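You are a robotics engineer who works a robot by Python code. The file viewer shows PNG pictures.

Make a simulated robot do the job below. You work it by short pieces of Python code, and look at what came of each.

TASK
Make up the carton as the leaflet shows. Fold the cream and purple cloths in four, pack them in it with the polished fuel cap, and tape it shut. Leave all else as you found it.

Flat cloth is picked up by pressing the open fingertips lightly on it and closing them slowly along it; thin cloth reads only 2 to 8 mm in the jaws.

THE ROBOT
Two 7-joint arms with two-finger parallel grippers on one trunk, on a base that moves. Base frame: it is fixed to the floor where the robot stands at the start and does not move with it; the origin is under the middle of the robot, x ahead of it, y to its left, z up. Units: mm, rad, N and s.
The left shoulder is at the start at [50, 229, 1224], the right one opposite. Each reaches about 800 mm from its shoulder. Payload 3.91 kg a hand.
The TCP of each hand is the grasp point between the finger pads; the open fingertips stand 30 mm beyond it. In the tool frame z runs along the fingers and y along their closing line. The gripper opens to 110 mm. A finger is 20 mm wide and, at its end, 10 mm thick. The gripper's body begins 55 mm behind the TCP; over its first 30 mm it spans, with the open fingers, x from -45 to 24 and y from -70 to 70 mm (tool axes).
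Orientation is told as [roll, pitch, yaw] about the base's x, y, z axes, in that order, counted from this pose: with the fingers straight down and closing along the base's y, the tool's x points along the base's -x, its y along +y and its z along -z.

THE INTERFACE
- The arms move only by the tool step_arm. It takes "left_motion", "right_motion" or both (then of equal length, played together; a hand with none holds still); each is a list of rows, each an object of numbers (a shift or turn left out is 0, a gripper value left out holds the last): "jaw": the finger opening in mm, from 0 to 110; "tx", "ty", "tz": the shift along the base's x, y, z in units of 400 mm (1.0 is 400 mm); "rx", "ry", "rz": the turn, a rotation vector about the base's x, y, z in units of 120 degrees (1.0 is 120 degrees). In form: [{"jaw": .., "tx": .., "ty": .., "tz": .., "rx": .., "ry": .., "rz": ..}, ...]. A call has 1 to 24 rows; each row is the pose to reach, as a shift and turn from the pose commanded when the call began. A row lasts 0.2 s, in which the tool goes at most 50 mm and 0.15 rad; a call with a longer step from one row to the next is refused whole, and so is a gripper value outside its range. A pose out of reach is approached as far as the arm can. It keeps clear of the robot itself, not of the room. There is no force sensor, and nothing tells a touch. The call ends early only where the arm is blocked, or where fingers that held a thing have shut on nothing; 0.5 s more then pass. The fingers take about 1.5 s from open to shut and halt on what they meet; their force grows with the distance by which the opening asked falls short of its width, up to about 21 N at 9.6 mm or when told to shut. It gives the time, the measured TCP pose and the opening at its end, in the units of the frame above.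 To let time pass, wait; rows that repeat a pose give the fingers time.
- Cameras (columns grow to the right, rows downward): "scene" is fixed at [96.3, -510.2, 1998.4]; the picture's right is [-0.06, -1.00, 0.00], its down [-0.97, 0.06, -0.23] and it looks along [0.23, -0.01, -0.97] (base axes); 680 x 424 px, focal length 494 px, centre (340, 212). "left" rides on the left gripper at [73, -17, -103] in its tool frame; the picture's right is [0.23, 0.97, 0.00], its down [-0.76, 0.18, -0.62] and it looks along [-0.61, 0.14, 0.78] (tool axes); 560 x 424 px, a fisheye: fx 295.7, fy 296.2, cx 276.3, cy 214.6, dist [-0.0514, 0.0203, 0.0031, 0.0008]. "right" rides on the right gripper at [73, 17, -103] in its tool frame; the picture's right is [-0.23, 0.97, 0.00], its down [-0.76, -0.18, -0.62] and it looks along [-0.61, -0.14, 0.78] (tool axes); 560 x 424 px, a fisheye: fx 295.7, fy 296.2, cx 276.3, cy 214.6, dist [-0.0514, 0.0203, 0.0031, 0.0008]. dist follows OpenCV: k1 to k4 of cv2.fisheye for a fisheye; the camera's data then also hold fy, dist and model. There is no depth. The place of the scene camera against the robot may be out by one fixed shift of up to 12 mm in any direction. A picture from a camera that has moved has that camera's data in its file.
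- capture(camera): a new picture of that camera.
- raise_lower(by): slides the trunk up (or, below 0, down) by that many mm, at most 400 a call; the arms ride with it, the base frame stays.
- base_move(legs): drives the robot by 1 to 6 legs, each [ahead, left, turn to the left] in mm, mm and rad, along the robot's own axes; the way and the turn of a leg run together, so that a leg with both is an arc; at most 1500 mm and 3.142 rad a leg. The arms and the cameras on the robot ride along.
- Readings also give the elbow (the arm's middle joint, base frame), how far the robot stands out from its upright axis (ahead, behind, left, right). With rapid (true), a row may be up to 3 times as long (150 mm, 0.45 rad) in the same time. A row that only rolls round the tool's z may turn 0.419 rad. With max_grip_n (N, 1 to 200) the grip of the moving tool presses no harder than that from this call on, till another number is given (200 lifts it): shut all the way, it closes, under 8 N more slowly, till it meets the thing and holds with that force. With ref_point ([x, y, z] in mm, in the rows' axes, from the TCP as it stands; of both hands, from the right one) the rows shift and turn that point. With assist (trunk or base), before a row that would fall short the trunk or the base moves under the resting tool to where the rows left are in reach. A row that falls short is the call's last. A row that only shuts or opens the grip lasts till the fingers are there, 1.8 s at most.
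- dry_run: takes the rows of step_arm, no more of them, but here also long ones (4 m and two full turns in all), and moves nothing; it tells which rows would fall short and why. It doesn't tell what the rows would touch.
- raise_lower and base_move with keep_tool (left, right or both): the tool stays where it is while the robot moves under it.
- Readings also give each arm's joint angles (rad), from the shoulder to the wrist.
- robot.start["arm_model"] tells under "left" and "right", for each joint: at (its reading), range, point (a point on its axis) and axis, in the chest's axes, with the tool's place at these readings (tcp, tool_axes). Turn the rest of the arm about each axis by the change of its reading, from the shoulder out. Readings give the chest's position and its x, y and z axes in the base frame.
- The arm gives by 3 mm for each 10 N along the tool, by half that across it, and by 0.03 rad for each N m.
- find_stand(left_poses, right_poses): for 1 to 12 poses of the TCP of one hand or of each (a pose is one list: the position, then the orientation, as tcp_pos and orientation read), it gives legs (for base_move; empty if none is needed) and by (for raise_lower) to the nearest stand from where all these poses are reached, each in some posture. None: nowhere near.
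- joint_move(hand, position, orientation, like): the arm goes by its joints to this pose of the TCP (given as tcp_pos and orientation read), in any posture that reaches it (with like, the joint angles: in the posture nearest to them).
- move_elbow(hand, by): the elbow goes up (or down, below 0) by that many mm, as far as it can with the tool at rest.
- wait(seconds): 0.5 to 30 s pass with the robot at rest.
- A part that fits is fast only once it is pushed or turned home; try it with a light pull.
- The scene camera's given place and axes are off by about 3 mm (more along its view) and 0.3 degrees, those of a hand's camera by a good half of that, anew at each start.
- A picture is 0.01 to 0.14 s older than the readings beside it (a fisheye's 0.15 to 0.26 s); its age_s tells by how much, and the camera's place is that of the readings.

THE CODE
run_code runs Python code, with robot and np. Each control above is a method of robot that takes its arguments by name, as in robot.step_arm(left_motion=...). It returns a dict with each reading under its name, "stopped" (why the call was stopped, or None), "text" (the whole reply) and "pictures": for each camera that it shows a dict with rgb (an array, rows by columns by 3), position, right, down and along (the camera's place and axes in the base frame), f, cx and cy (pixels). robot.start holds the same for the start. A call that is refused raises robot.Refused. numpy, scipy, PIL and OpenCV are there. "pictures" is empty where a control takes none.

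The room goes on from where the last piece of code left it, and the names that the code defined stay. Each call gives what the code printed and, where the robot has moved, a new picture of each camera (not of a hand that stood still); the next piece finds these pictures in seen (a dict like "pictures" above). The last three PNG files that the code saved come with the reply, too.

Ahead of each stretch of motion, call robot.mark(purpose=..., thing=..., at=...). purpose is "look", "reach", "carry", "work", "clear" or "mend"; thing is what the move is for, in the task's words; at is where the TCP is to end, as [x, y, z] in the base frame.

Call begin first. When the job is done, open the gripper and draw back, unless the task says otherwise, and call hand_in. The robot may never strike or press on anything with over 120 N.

Request:
begin()

```text
The code runs in /workdir/runs/start0.
time_s: 0.0
left_tcp_pos: [285.8, 61.9, 1001.5]
left_orientation: [0.002, -0.005, 0.005]
left_width: 110.0
left_joint angles: [2.454, -0.031, -2.461, 2.283, -0.997, 0.476, -1.623]
left_elbow: [258.0, 207.1, 1453.1]
right_tcp_pos: [362.1, -206.9, 1003.9]
right_orientation: [0.002, -0.002, -0.007]
right_width: 110.0
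right_joint angles: [1.183, 0.972, -1.237, 2.196, -1.742, 1.7, -1.958]
right_elbow: [229.1, -473.8, 1157.8]
trunk travel left (down, up): [-444.0, 59.0]
robot x, y, heading: [3.8, -1.8, -0.001]
stands out: [410.0, 300.0, 300.0, 540.0]
chest position: [0.1, -0.2, 1224.0]
chest axes: [[1.0, 0.0, 0.0], [0.0, 1.0, 0.0], [0.0, 0.0, 1.0]]
at 0 s; pictures: scene, right, left
```

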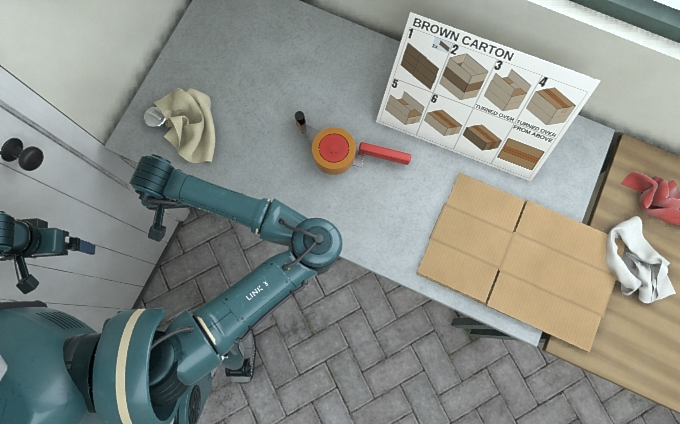

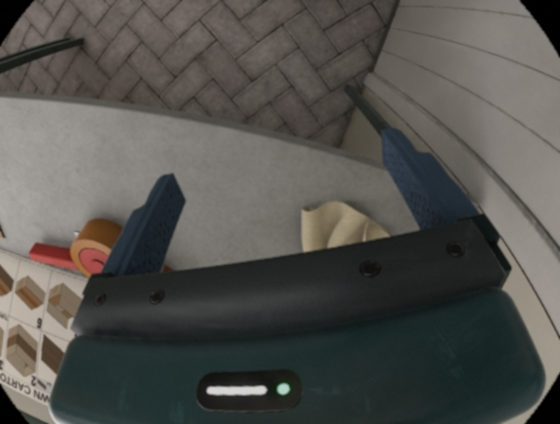

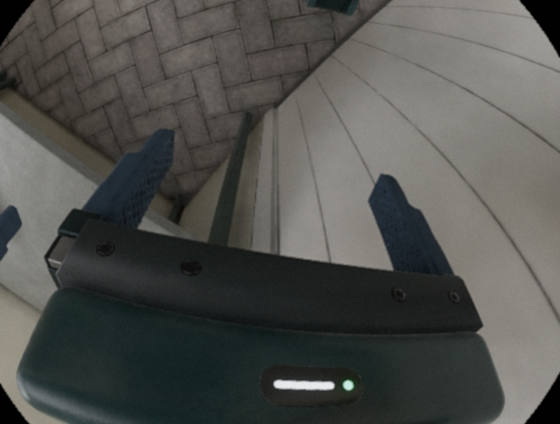

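```python
import numpy as np, cv2
from PIL import Image
s=robot.start
print(s.keys())
print(s['text'])
print(s['arm_model'])
for k,p in s['pictures'].items():
    print(k,{a:b for a,b in p.items() if a!='rgb'})
im=s['pictures']['scene']['rgb']
Image.fromarray(im).resize((1700,1060),Image.LANCZOS).save('sc.png')
Image.fromarray(im[0:200,360:620]).resize((1560,1200),Image.BICUBIC).save('leaf.png')
```

```text
dict_keys(['stopped', 'text', 'time_s', 'left_tcp_pos', 'left_orientation', 'left_width', 'left_joint angles', 'left_elbow', 'right_tcp_pos', 'right_orientation', 'right_width', 'right_joint angles', 'right_elbow', 'trunk travel left (down, up)', 'robot x, y, heading', 'stands out', 'chest position', 'chest axes', 'pictures', 'arm_model'])
time_s: 0.0
left_tcp_pos: [285.8, 61.9, 1001.5]
left_orientation: [0.002, -0.005, 0.005]
left_width: 110.0
left_joint angles: [2.454, -0.031, -2.461, 2.283, -0.997, 0.476, -1.623]
left_elbow: [258.0, 207.1, 1453.1]
right_tcp_pos: [362.1, -206.9, 1003.9]
right_orientation: [0.002, -0.002, -0.007]
right_width: 110.0
right_joint angles: [1.183, 0.972, -1.237, 2.196, -1.742, 1.7, -1.958]
right_elbow: [229.1, -473.8, 1157.8]
trunk travel left (down, up): [-444.0, 59.0]
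robot x, y, heading: [3.8, -1.8, -0.001]
stands out: [410.0, 300.0, 300.0, 540.0]
chest position: [0.1, -0.2, 1224.0]
chest axes: [[1.0, 0.0, 0.0], [0.0, 1.0, 0.0], [0.0, 0.0, 1.0]]
{'left': {'at': [2.45463, -0.03107, -2.46039, 2.28341, -0.99641, 0.47665, -1.62281], 'range': [[-1.15192, 2.96706], [-0.40143, 2.56563], [-2.56563, 2.56563], [0.03491, 2.51327], [-2.86234, 2.86234], [-2.00713, 2.00713], [-3.00197, 3.00197]], 'point': [[50.0, 164.6, 0.0], [50.0, 229.0, 0.0], [109.0, 226.1, 71.9], [258.3, 206.8, 229.4], [278.5, 154.3, 149.1], [284.8, 61.3, -32.4], [285.0, 61.4, -87.4]], 'axis': [[0.0, -1.0, 0.0], [-0.7731, 0.0, 0.6343], [-0.6339, 0.0311, -0.7728], [0.5021, 0.7765, -0.3807], [-0.0306, 0.456, 0.8895], [0.9984, 0.0567, 0.0053], [-0.0052, -0.0024, 1.0]], 'slides': [False, False, False, False, False, False, False], 'tcp': [285.7, 61.8, -222.4], 'tool_axes': [[-1.0, -0.0047, -0.0052], [-0.0047, 1.0, 0.0024], [0.0052, 0.0024, -1.0]]}, 'right': {'at': [1.18368, 0.97215, -1.23796, 2.19545, -1.74254, 1.70013, -1.95808], 'range': [[-1.15192, 2.96706], [-0.40143, 2.56563], [-2.56563, 2.56563], [0.03491, 2.51327], [-2.86234, 2.86234], [-2.00713, 2.00713], [-3.00197, 3.00197]], 'point': [[50.0, -164.6, 0.0], [50.0, -229.0, 0.0], [98.5, -305.8, -19.8], [228.7, -474.5, -65.8], [283.7, -393.8, -56.6], [361.5, -207.1, -29.9], [361.6, -207.0, -84.9]], 'axis': [[0.0, -1.0, 0.0], [-0.3775, 0.0, -0.926], [0.5218, -0.8261, -0.2127], [0.1069, -0.1841, 0.9771], [0.3814, 0.9151, 0.1307], [-0.923, 0.3849, -0.0015], [0.002, 0.001, -1.0]], 'slides': [False, False, False, False, False, False, False], 'tcp': [361.9, -206.9, -219.9], 'tool_axes': [[-1.0, 0.0078, -0.002], [0.0078, 1.0, 0.001], [0.002, 0.001, -1.0]]}}
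scene {'position': array([  96.3, -510.2, 1998.4]), 'right': array([-0.0617, -0.9981,  0.    ]), 'down': array([-0.9721,  0.0601, -0.2269]), 'along': array([ 0.2265, -0.014 , -0.9739]), 'f': 493.6, 'cx': 340.0, 'cy': 212.0, 'age_s': 0.089}
right {'position': array([ 288.9, -189.5, 1106.6]), 'right': array([0.2354, 0.9718, 0.0019]), 'down': array([ 0.7591, -0.1852,  0.6241]), 'along': array([ 0.6069, -0.1455, -0.7814]), 'f': 295.7, 'cx': 276.3, 'cy': 214.6, 'fy': 296.2, 'dist': array([-0.0514,  0.0203,  0.0031,  0.0008]), 'model': 'fisheye', 'age_s': 0.243}
left {'position': array([ 213.2,   44.3, 1105.1]), 'right': array([-0.231 ,  0.973 ,  0.0019]), 'down': array([0.758 , 0.1788, 0.6273]), 'along': array([ 0.61  ,  0.1464, -0.7789]), 'f': 295.7, 'cx': 276.3, 'cy': 214.6, 'fy': 296.2, 'dist': array([-0.0514,  0.0203,  0.0031,  0.0008]), 'model': 'fisheye', 'age_s': 0.154}
at 0 s; pictures: sc.png, leaf.png
```

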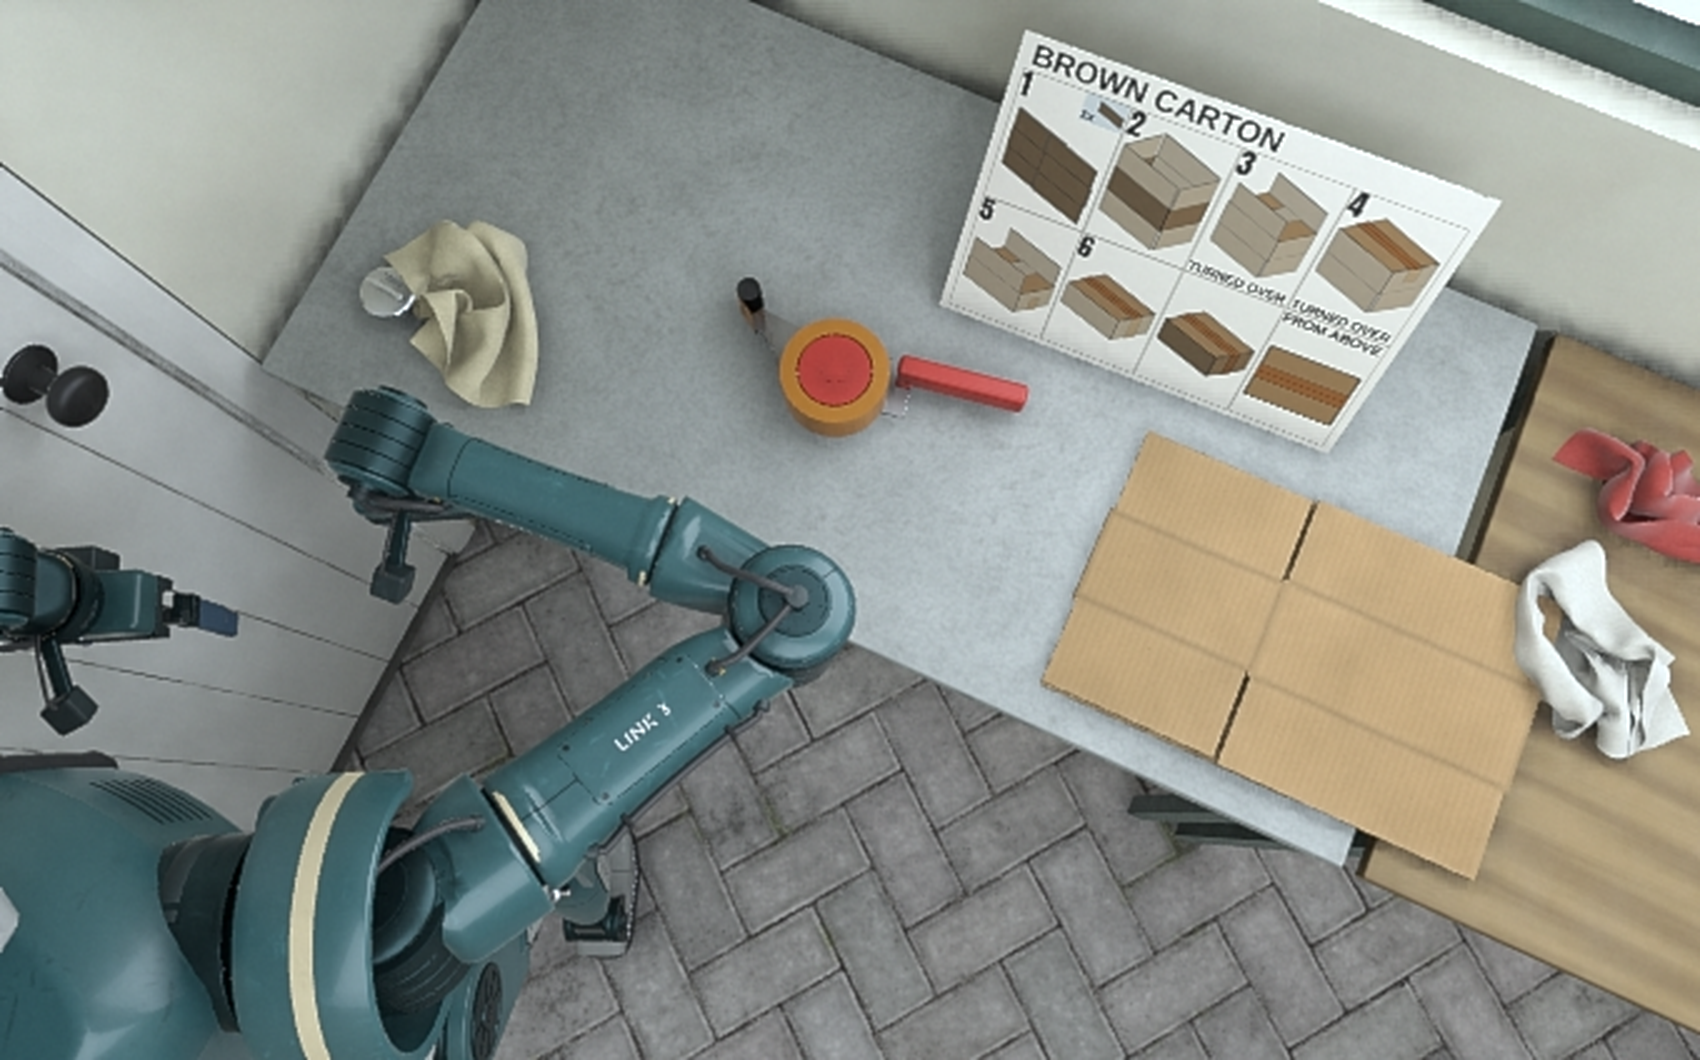

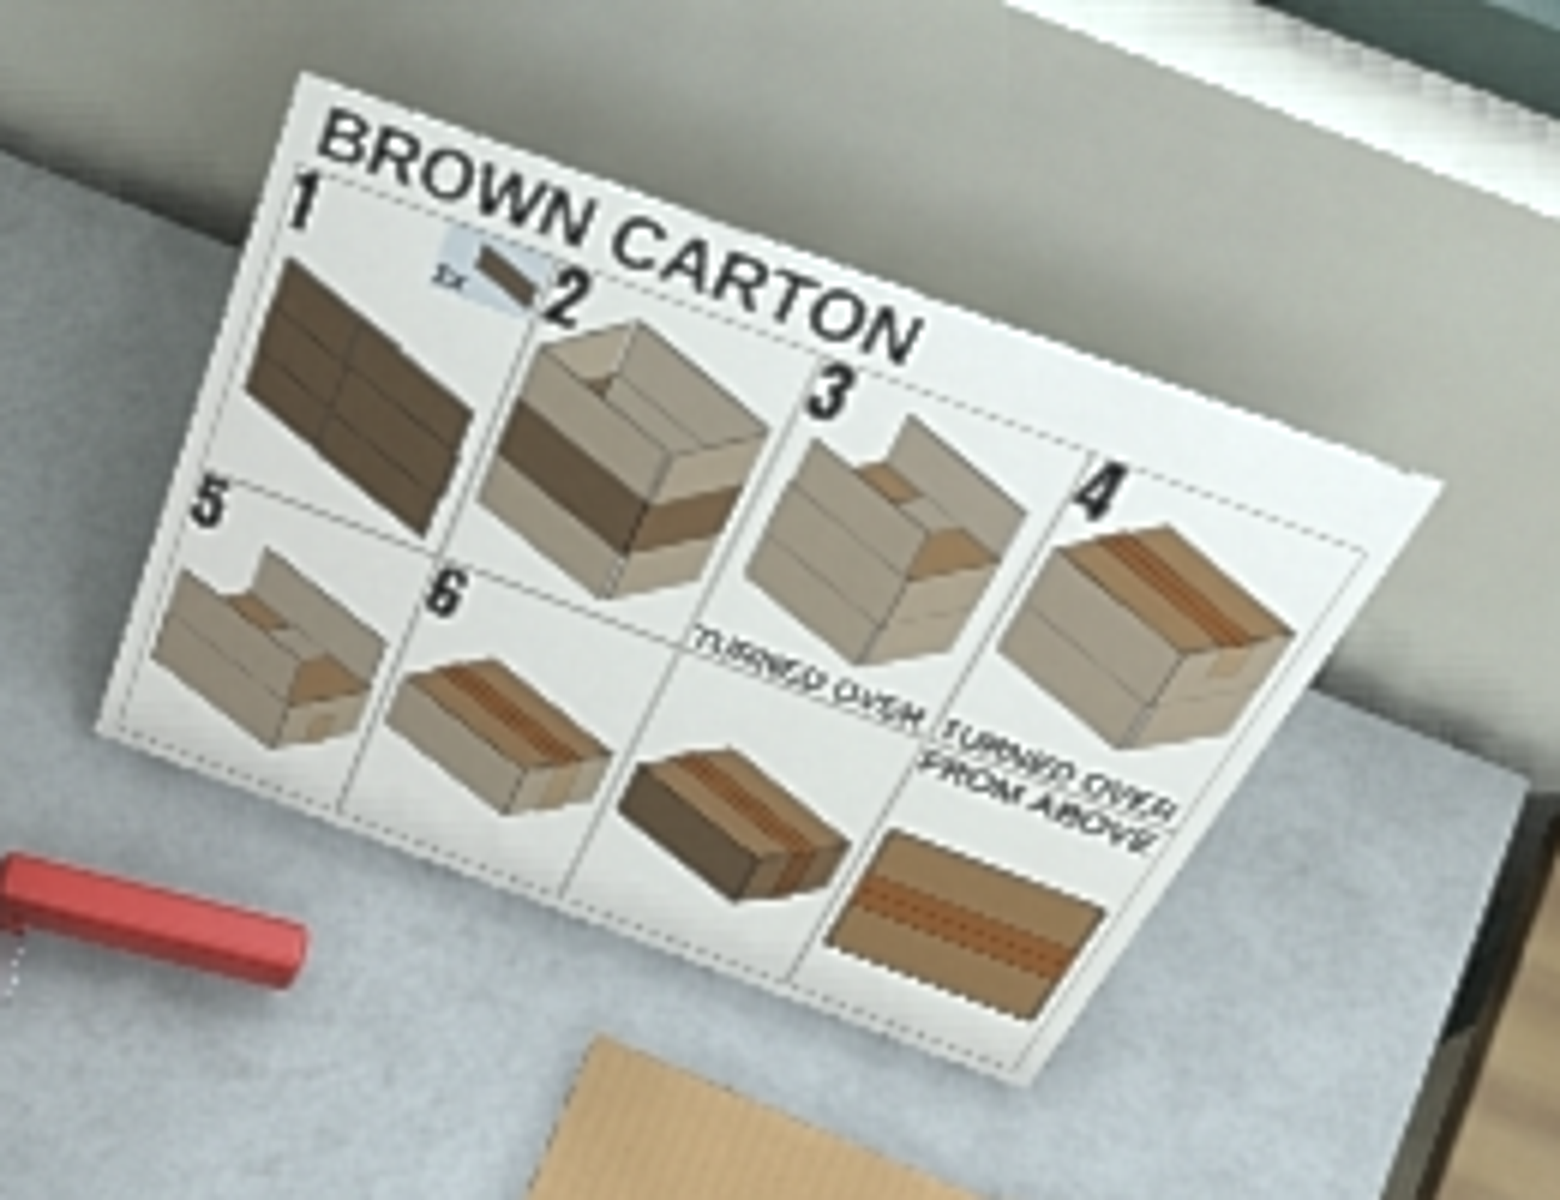

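```python
from scipy.spatial.transform import Rotation as Rot
from scipy.optimize import least_squares
np.set_printoptions(precision=3,suppress=True,linewidth=160)
def ray(p,u,v):
    if p.get('model')=='fisheye':
        x=(u-p['cx'])/p['f']; y=(v-p['cy'])/p['fy']
        td=np.hypot(x,y); k=p['dist']; t=td
        for _ in range(20):
            fv=t*(1+k[0]*t**2+k[1]*t**4+k[2]*t**6+k[3]*t**8)-td
            df=1+3*k[0]*t**2+5*k[1]*t**4+7*k[2]*t**6+9*k[3]*t**8
            t-=fv/df
        sc=np.sin(t)/td if td>1e-9 else 1
        d=np.array([x*sc,y*sc,np.cos(t)])
    else:
        d=np.array([(u-p['cx'])/p['f'],(v-p['cy'])/p['f'],1.]); d/=np.linalg.norm(d)
    return d[0]*np.array(p['right'])+d[1]*np.array(p['down'])+d[2]*np.array(p['along'])
def proj(p,X):
    X=np.asarray(X,float); D=X-np.array(p['position'])
    x=D@np.array(p['right']); y=D@np.array(p['down']); z=D@np.array(p['along'])
    if p.get('model')=='fisheye':
        r=np.hypot(x,y); t=np.arctan2(r,z); k=p['dist']
        td=t*(1+k[0]*t**2+k[1]*t**4+k[2]*t**6+k[3]*t**8)
        sc=td/np.maximum(r,1e-9)
        return np.stack([p['cx']+p['f']*x*sc,p['cy']+p['fy']*y*sc],-1)
    return np.stack([p['cx']+p['f']*x/z,p['cy']+p['f']*y/z],-1)
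def onz(p,u,v,z):
    d=ray(p,u,v); o=np.array(p['position']); return o+d*(z-o[2])/d[2]
def tri(*obs):
    A=np.zeros((3,3)); b=np.zeros(3)
    for p,u,v in obs:
        d=ray(p,u,v); M=np.eye(3)-np.outer(d,d); A+=M; b+=M@np.array(p['position'])
    X=np.linalg.solve(A,b)
    return X,[float(np.linalg.norm(np.cross(X-np.array(p['position']),ray(p,u,v)))) for p,u,v in obs]
def crop(p,x0,y0,x1,y1,sc,name,grid=True,gain=1.0):
    im=p['rgb'] if isinstance(p,dict) else p
    c=np.clip(im[y0:y1,x0:x1].astype(float)*gain,0,255).astype(np.uint8)
    c=cv2.resize(c,None,fx=sc,fy=sc,interpolation=cv2.INTER_CUBIC)
    if grid:
        st=10 if (x1-x0)<=200 else (20 if (x1-x0)<=400 else 50)
        for x in range((x0//st+1)*st,x1,st):
            X=int((x-x0+.5)*sc); cv2.line(c,(X,0),(X,8),(255,255,0),1); cv2.putText(c,str(x),(X-12,20),0,.4,(255,255,0),1)
        for y in range((y0//st+1)*st,y1,st):
            Y=int((y-y0+.5)*sc); cv2.line(c,(0,Y),(8,Y),(255,255,0),1); cv2.putText(c,str(y),(10,Y+4),0,.4,(255,255,0),1)
    Image.fromarray(c).save(name)
P0=s['pictures']
crop(P0['scene'],280,95,430,190,9,'a.png')
crop(P0['right'],0,180,200,424,6,'b.png',gain=1.3)
crop(P0['scene'],130,70,240,180,10,'c.png')
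```

```text
at 0 s; pictures: a.png, b.png, c.png
```

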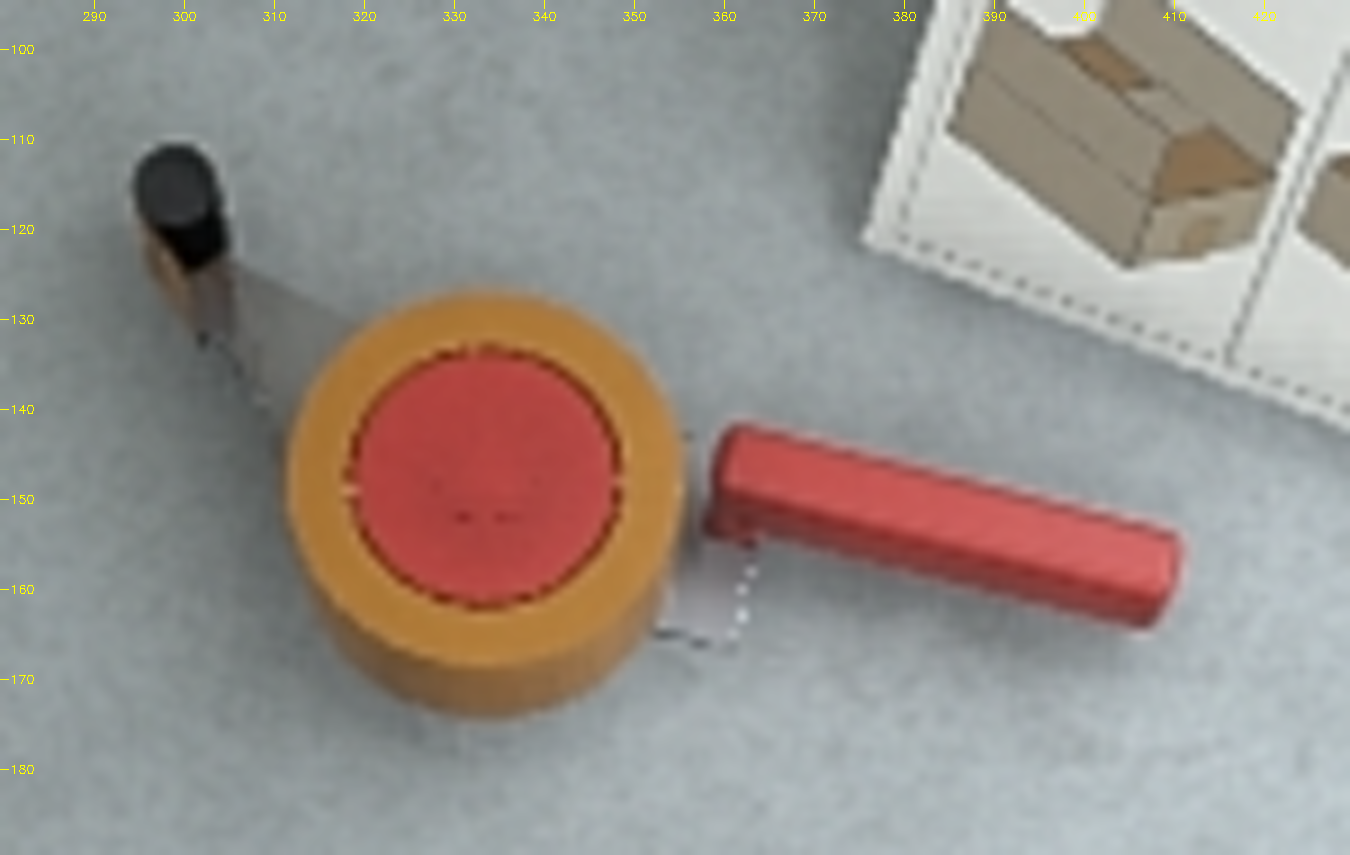

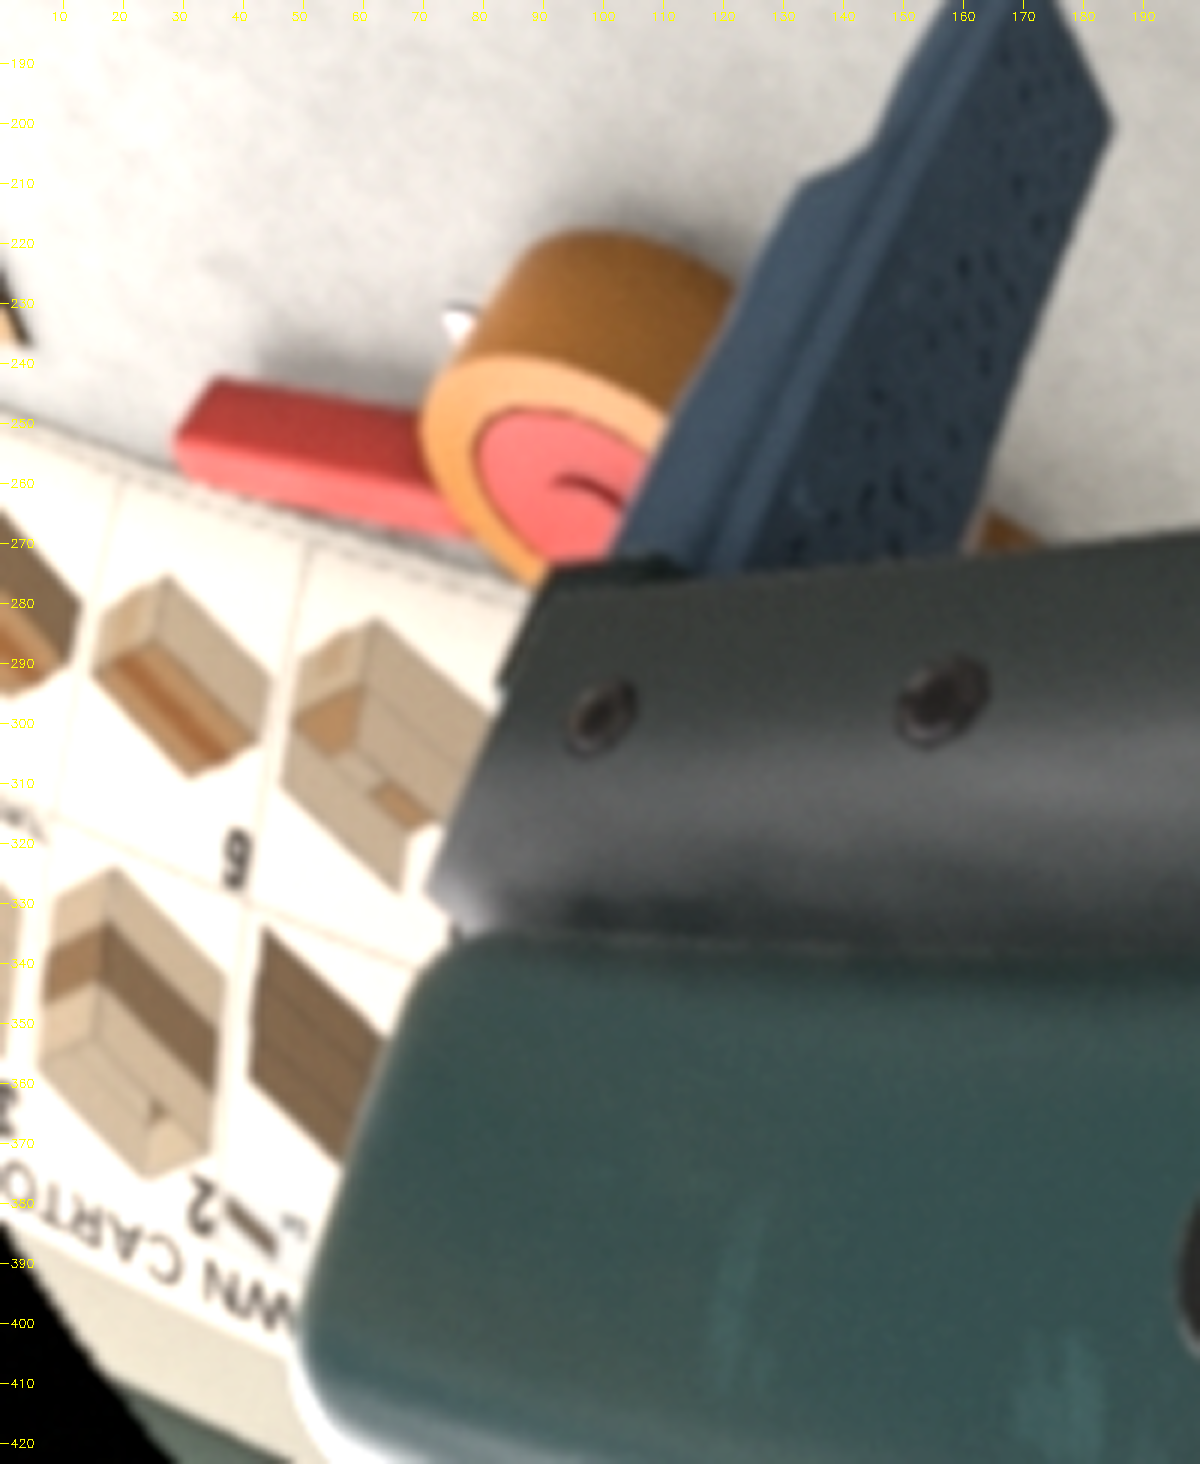

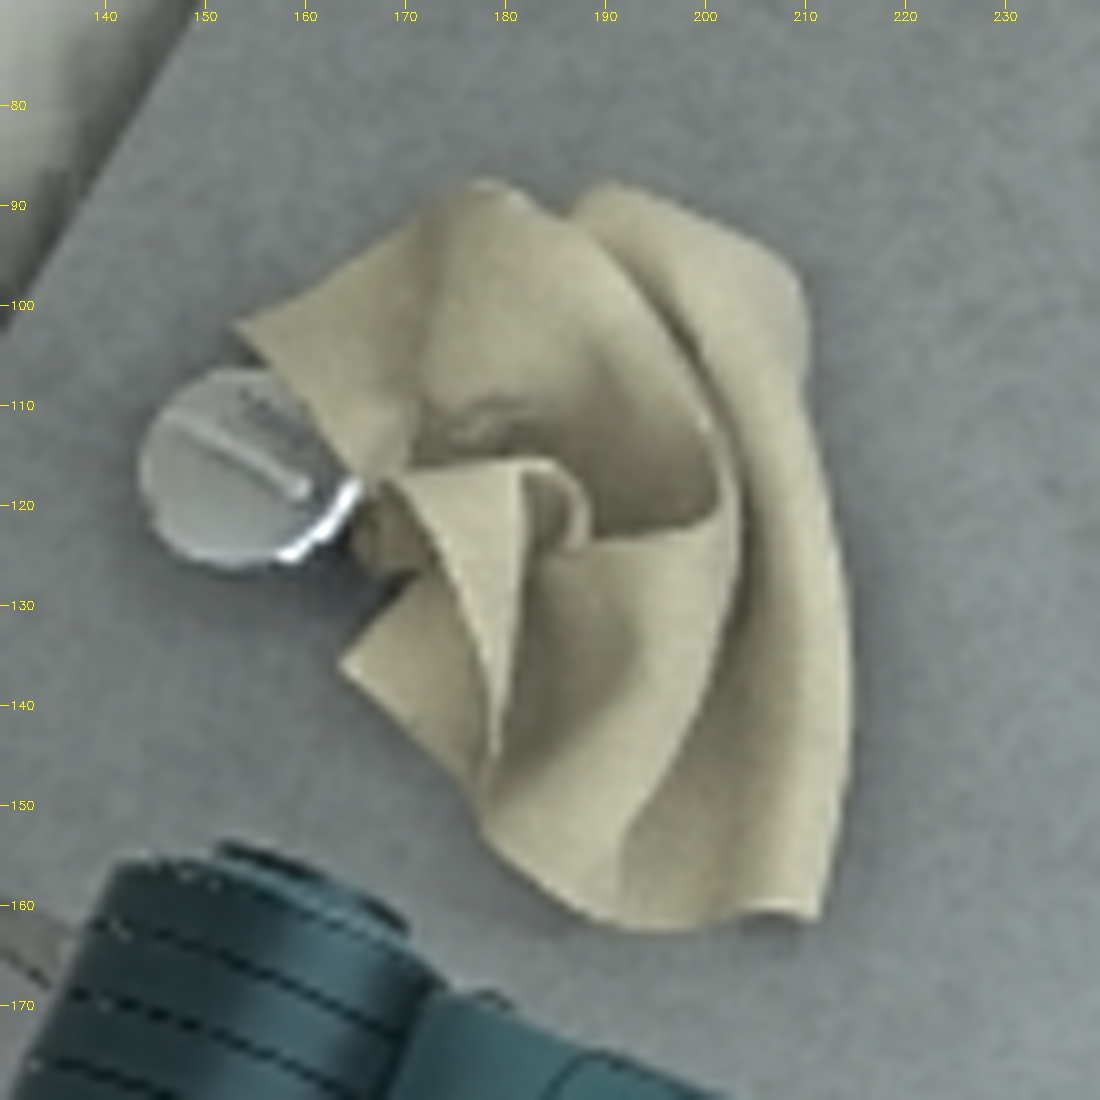

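```python
S,R_=P0['scene'],P0['right']
print(tri((S,408.5,161),(R_,29,253)))
print(tri((S,407,164),(R_,35.5,243)))
print(tri((S,405,124),(R_,62,283)))
print(tri((S,445,135.5),(R_,27.5,275.5)))
print(tri((S,211,161),(R_,302,208)))
print(tri((S,361,166.5),(R_,74,230)))
crop(P0['right'],0,0,560,424,2.5,'a.png',gain=1.2)
crop(P0['left'],0,0,560,424,2.5,'b.png',gain=1.3)
crop(P0['scene'],400,150,680,380,5,'c.png')
```

```text
(array([ 477.452, -703.437,  845.266]), [4.9370252915600545, 4.936901829694574])
(array([ 477.814, -703.425,  818.718]), [5.772781645860309, 5.772668396299816])
(array([ 580.185, -707.181,  830.423]), [6.046254527728142, 6.0462505866626595])
(array([ 540.579, -802.471,  837.572]), [5.648026863938783, 5.647888919033183])
(array([ 526.76 , -209.256,  800.075]), [2.955651042058098, 2.9556400433400705])
(array([ 483.281, -589.232,  802.314]), [6.289459552300146, 6.289489607019986])
at 0 s; pictures: a.png, b.png, c.png
```

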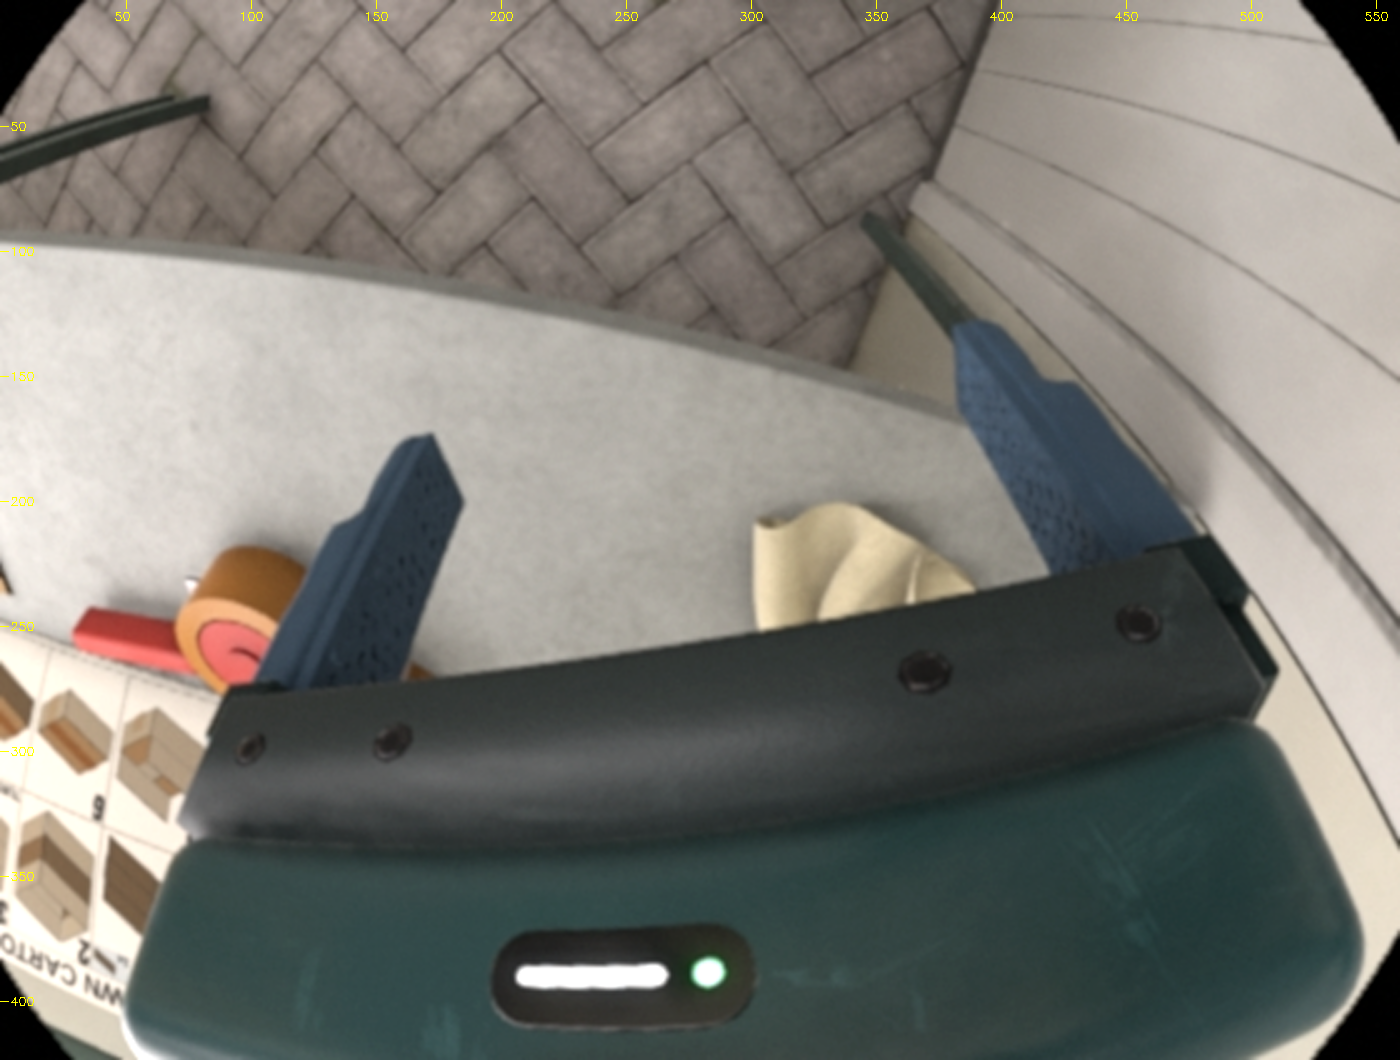

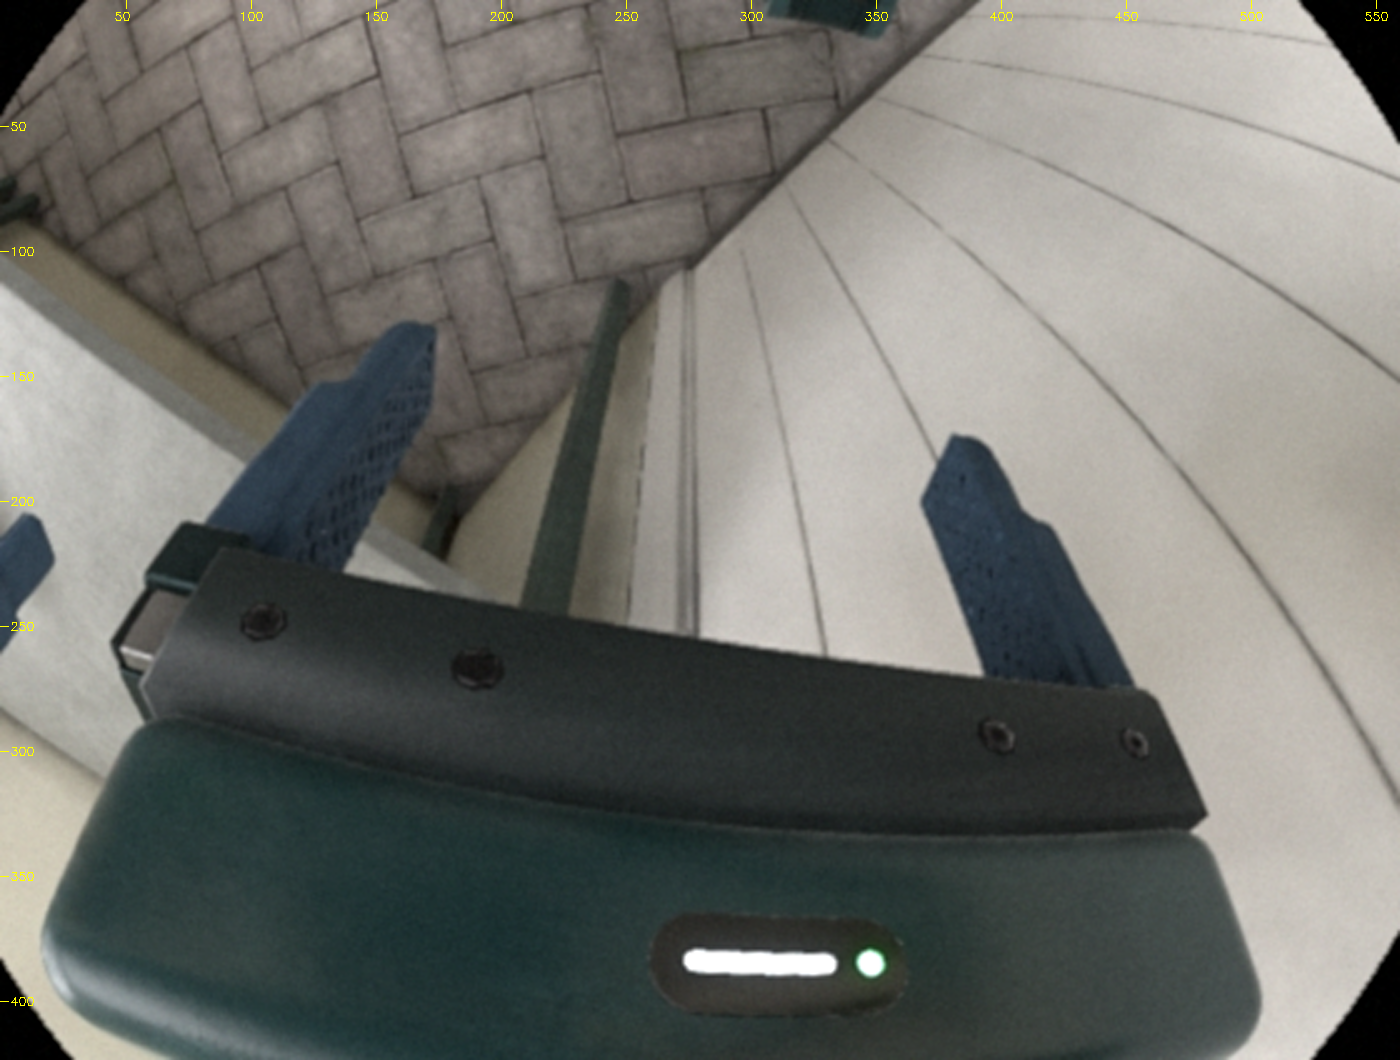

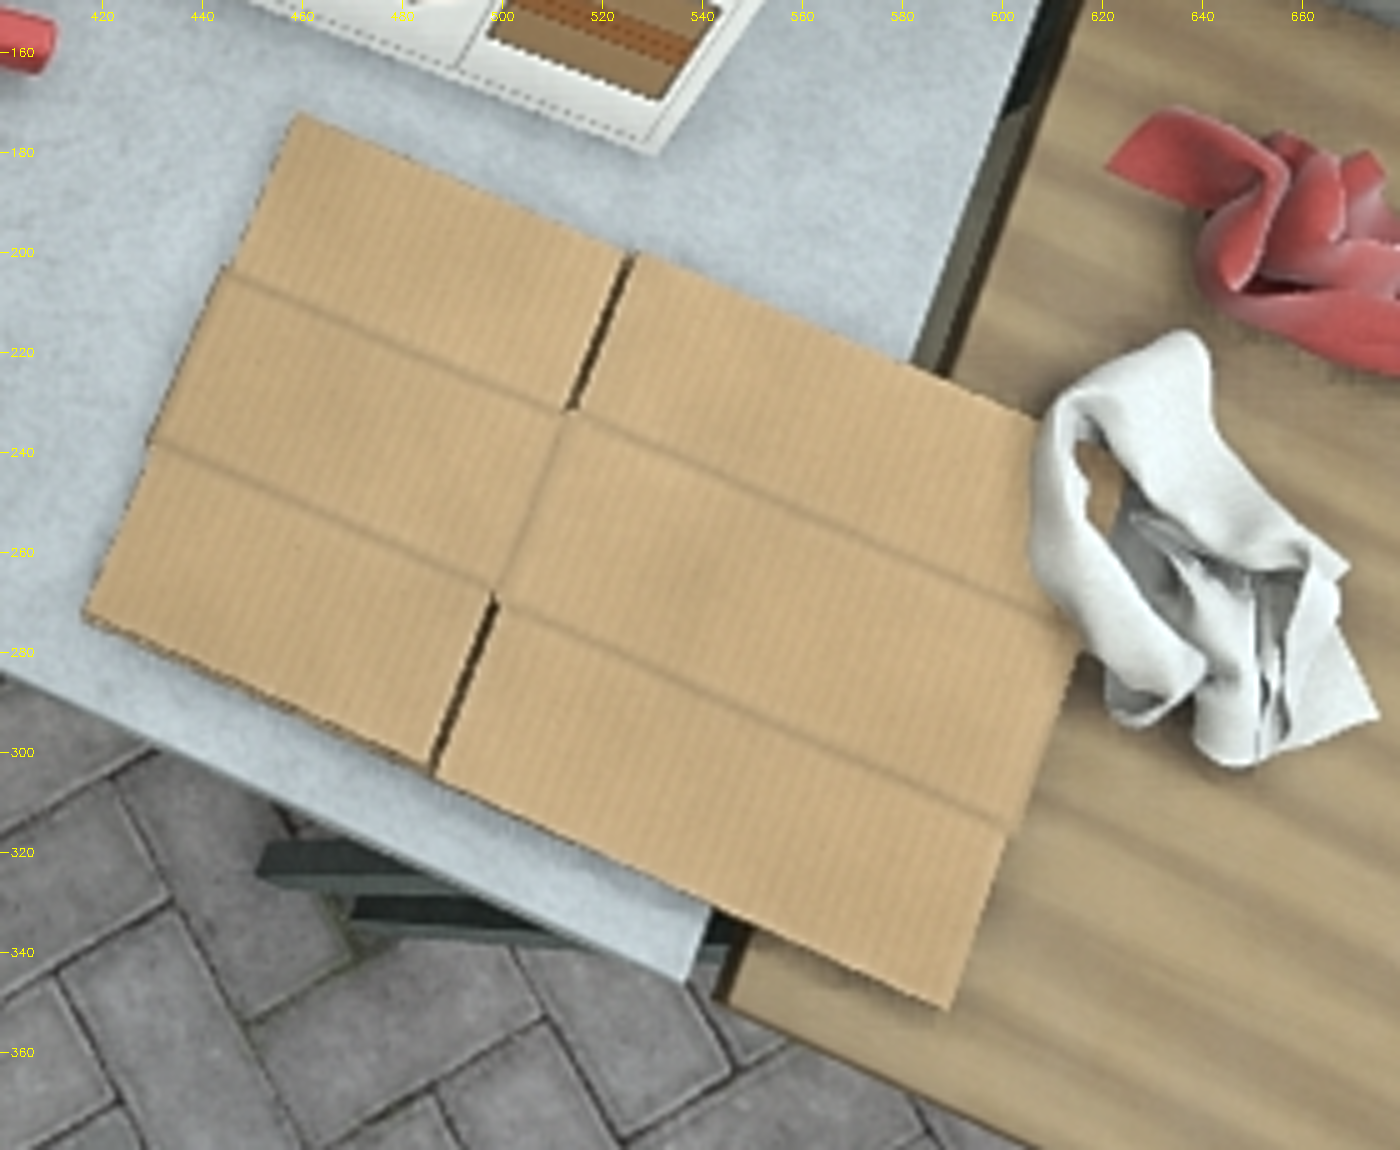

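```python
Z=797
pts={'tab_near_left':(105,146),'tab_near_a':(340,257),'tab_near_right':(536.5,345.5),'tab_far_right':(614.5,131),'tab_far_a':(299,0),'tab_left_a':(191.5,0),
'w_near_left':(545.5,350),'w_far_left':(622,134),'w_near_b':(680,412),
'c_TL':(459,172),'c_BL':(416,273),'c_BR':(589,351),'c_Tslot':(525.5,200),'c_Bslot':(486,304),'c_Tslot_in':(513.5,231.5),'c_Bslot_in':(498,268.5),'c_L1':(444,203),'c_L2':(429,238),'c_R2':(602.5,316),'c_T_r':(606,233),'c_R1':(615,280),
'leafL':(375.5,121),'leafR':(530,180.5),'cap':(153.5,116),'cream':(188,125),'white':(640,260),'red':(655,195)}
for k,v in pts.items(): print(k,onz(S,*v,Z+(6 if k.startswith('c_') else 0)))
```

```text
tab_near_left [587.596  66.783 797.   ]
tab_near_a [ 262.847 -520.493  797.   ]
tab_near_right [  25.536 -968.685  797.   ]
tab_far_right [  547.415 -1252.748   797.   ]
tab_far_a [ 986.116 -451.13   797.   ]
tab_left_a [1004.535 -153.163  797.   ]
w_near_left [  14.11  -988.213  797.   ]
w_far_left [  537.984 -1270.612   797.   ]
w_near_b [ -140.276 -1273.484   797.   ]
c_TL [ 459.608 -834.847  803.   ]
c_BL [ 211.869 -701.393  803.   ]
c_BR [    6.025 -1086.793   803.   ]
c_Tslot [ 376.448 -992.315  803.   ]
c_Bslot [ 128.137 -860.78   803.   ]
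c_Tslot_in [ 298.694 -951.035  803.   ]
c_Bslot_in [ 210.45  -900.679  803.   ]
c_L1 [ 381.324 -788.035  803.   ]
c_L2 [ 295.366 -741.555  803.   ]
c_R2 [   83.277 -1132.798   803.   ]
c_T_r [  280.908 -1177.834   803.   ]
c_R1 [  165.521 -1178.321   803.   ]
leafL [ 613.532 -635.054  797.   ]
leafR [  427.869 -1013.629   797.   ]
cap [663.392 -56.101 797.   ]
cream [ 632.531 -146.446  797.   ]
white [  210.254 -1251.79    797.   ]
red [  370.639 -1322.287   797.   ]
at 0 s; pictures: none, as the robot has not moved
```

```python
import time
H=-0.497
RT=Rot.from_euler('z',H).as_matrix()   # table axes -> base
def T(X): return np.asarray(X,float)@RT      # base -> table
def B(X): return np.asarray(X,float)@RT.T    # table -> base
def tz(p,u,v,z): return T(onz(p,u,v,z))
def ttri(*o):
    X,e=tri(*o); return T(X),np.round(e,1)
def tproj(p,X): return proj(p,B(X))
for k,v in pts.items(): print(k,tz(S,*v,Z+(6 if k.startswith('c_') else 0)))
print('door floor',tz(S,135,305,0),tz(S,190,207,0),'knob',tz(S,31,158,1000),'legs',tz(S,452,322,0),tz(S,470,333,0),'wheel',tz(S,238,372,100))
def ortho(p,u0,u1,v0,v1,z,res,name=None,gain=1.0,step=50,draw=None):
    us=np.arange(u1,u0,-res); vs=np.arange(v1,v0,-res)
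    U,V=np.meshgrid(us,vs,indexing='ij')
    px=tproj(p,np.stack([U,V,np.full_like(U,z,dtype=float)],-1)).astype(np.float32)
    im=cv2.remap(p['rgb'],px[...,0],px[...,1],cv2.INTER_CUBIC)
    im=np.clip(im.astype(float)*gain,0,255).astype(np.uint8).copy()
    raw=im.copy()
    for u in range(int(np.ceil(u0/step)*step),int(u1),step):
        y=int(round((u1-u)/res)); cv2.putText(im,str(u),(2,y+4),0,.45,(255,255,0),1)
        for v in range(int(np.ceil(v0/step)*step),int(v1),step):
            x=int(round((v1-v)/res)); cv2.drawMarker(im,(x,y),(0,255,255),cv2.MARKER_CROSS,5,1)
    for v in range(int(np.ceil(v0/step)*step),int(v1),step):
        x=int(round((v1-v)/res)); cv2.putText(im,str(v),(x-16,12),0,.45,(255,255,0),1)
    if draw is not None:
        for q in draw: cv2.circle(im,(int(round((v1-q[1])/res)),int(round((u1-q[0])/res))),4,(255,0,0),1)
    if name: Image.fromarray(im).save(name)
    return raw
ortho(S,400,1150,-1200,400,797,1.0,'a.png',step=100);
```

```text
tab_near_left [484.665 338.863 797.   ]
tab_near_a [ 479.213 -332.199  797.   ]
tab_near_right [ 484.306 -839.315  797.   ]
tab_far_right [1078.486 -840.185  797.   ]
tab_far_a [1081.907   73.62   797.   ]
tab_left_a [956.03  344.321 797.   ]
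w_near_left [ 483.574 -861.928  797.   ]
w_far_left [1078.713 -860.384  797.   ]
w_near_b [  483.88  -1186.296   797.   ]
c_TL [ 802.051 -514.707  803.   ]
c_BL [ 520.654 -515.519  803.   ]
c_BR [ 523.469 -952.437  803.   ]
c_Tslot [ 804.03  -692.775  803.   ]
c_Bslot [ 523.047 -695.545  803.   ]
c_Tslot_in [ 716.001 -693.562  803.   ]
c_Bslot_in [ 614.424 -691.372  803.   ]
c_L1 [ 710.918 -510.884  803.   ]
c_L2 [ 613.198 -511.012  803.   ]
c_R2 [ 613.309 -956.043  803.   ]
c_T_r [ 808.503 -901.401  803.   ]
c_R1 [ 707.309 -956.845  803.   ]
leafL [ 842.093 -265.697  797.   ]
leafR [ 859.393 -686.993  797.   ]
cap [609.881 266.985 797.   ]
cream [625.829 172.856 797.   ]
white [  781.659 -1000.097   797.   ]
red [ 956.252 -985.595  797.   ]
door floor [ 61.087 373.699   0.   ] [505.994 369.574   0.   ] knob [ 368.336  342.508 1000.   ] legs [ 532.017 -795.774    0.   ] [ 522.658 -875.793    0.   ] wheel [  24.093 -130.789  100.   ]
at 0 s; pictures: a.png
```

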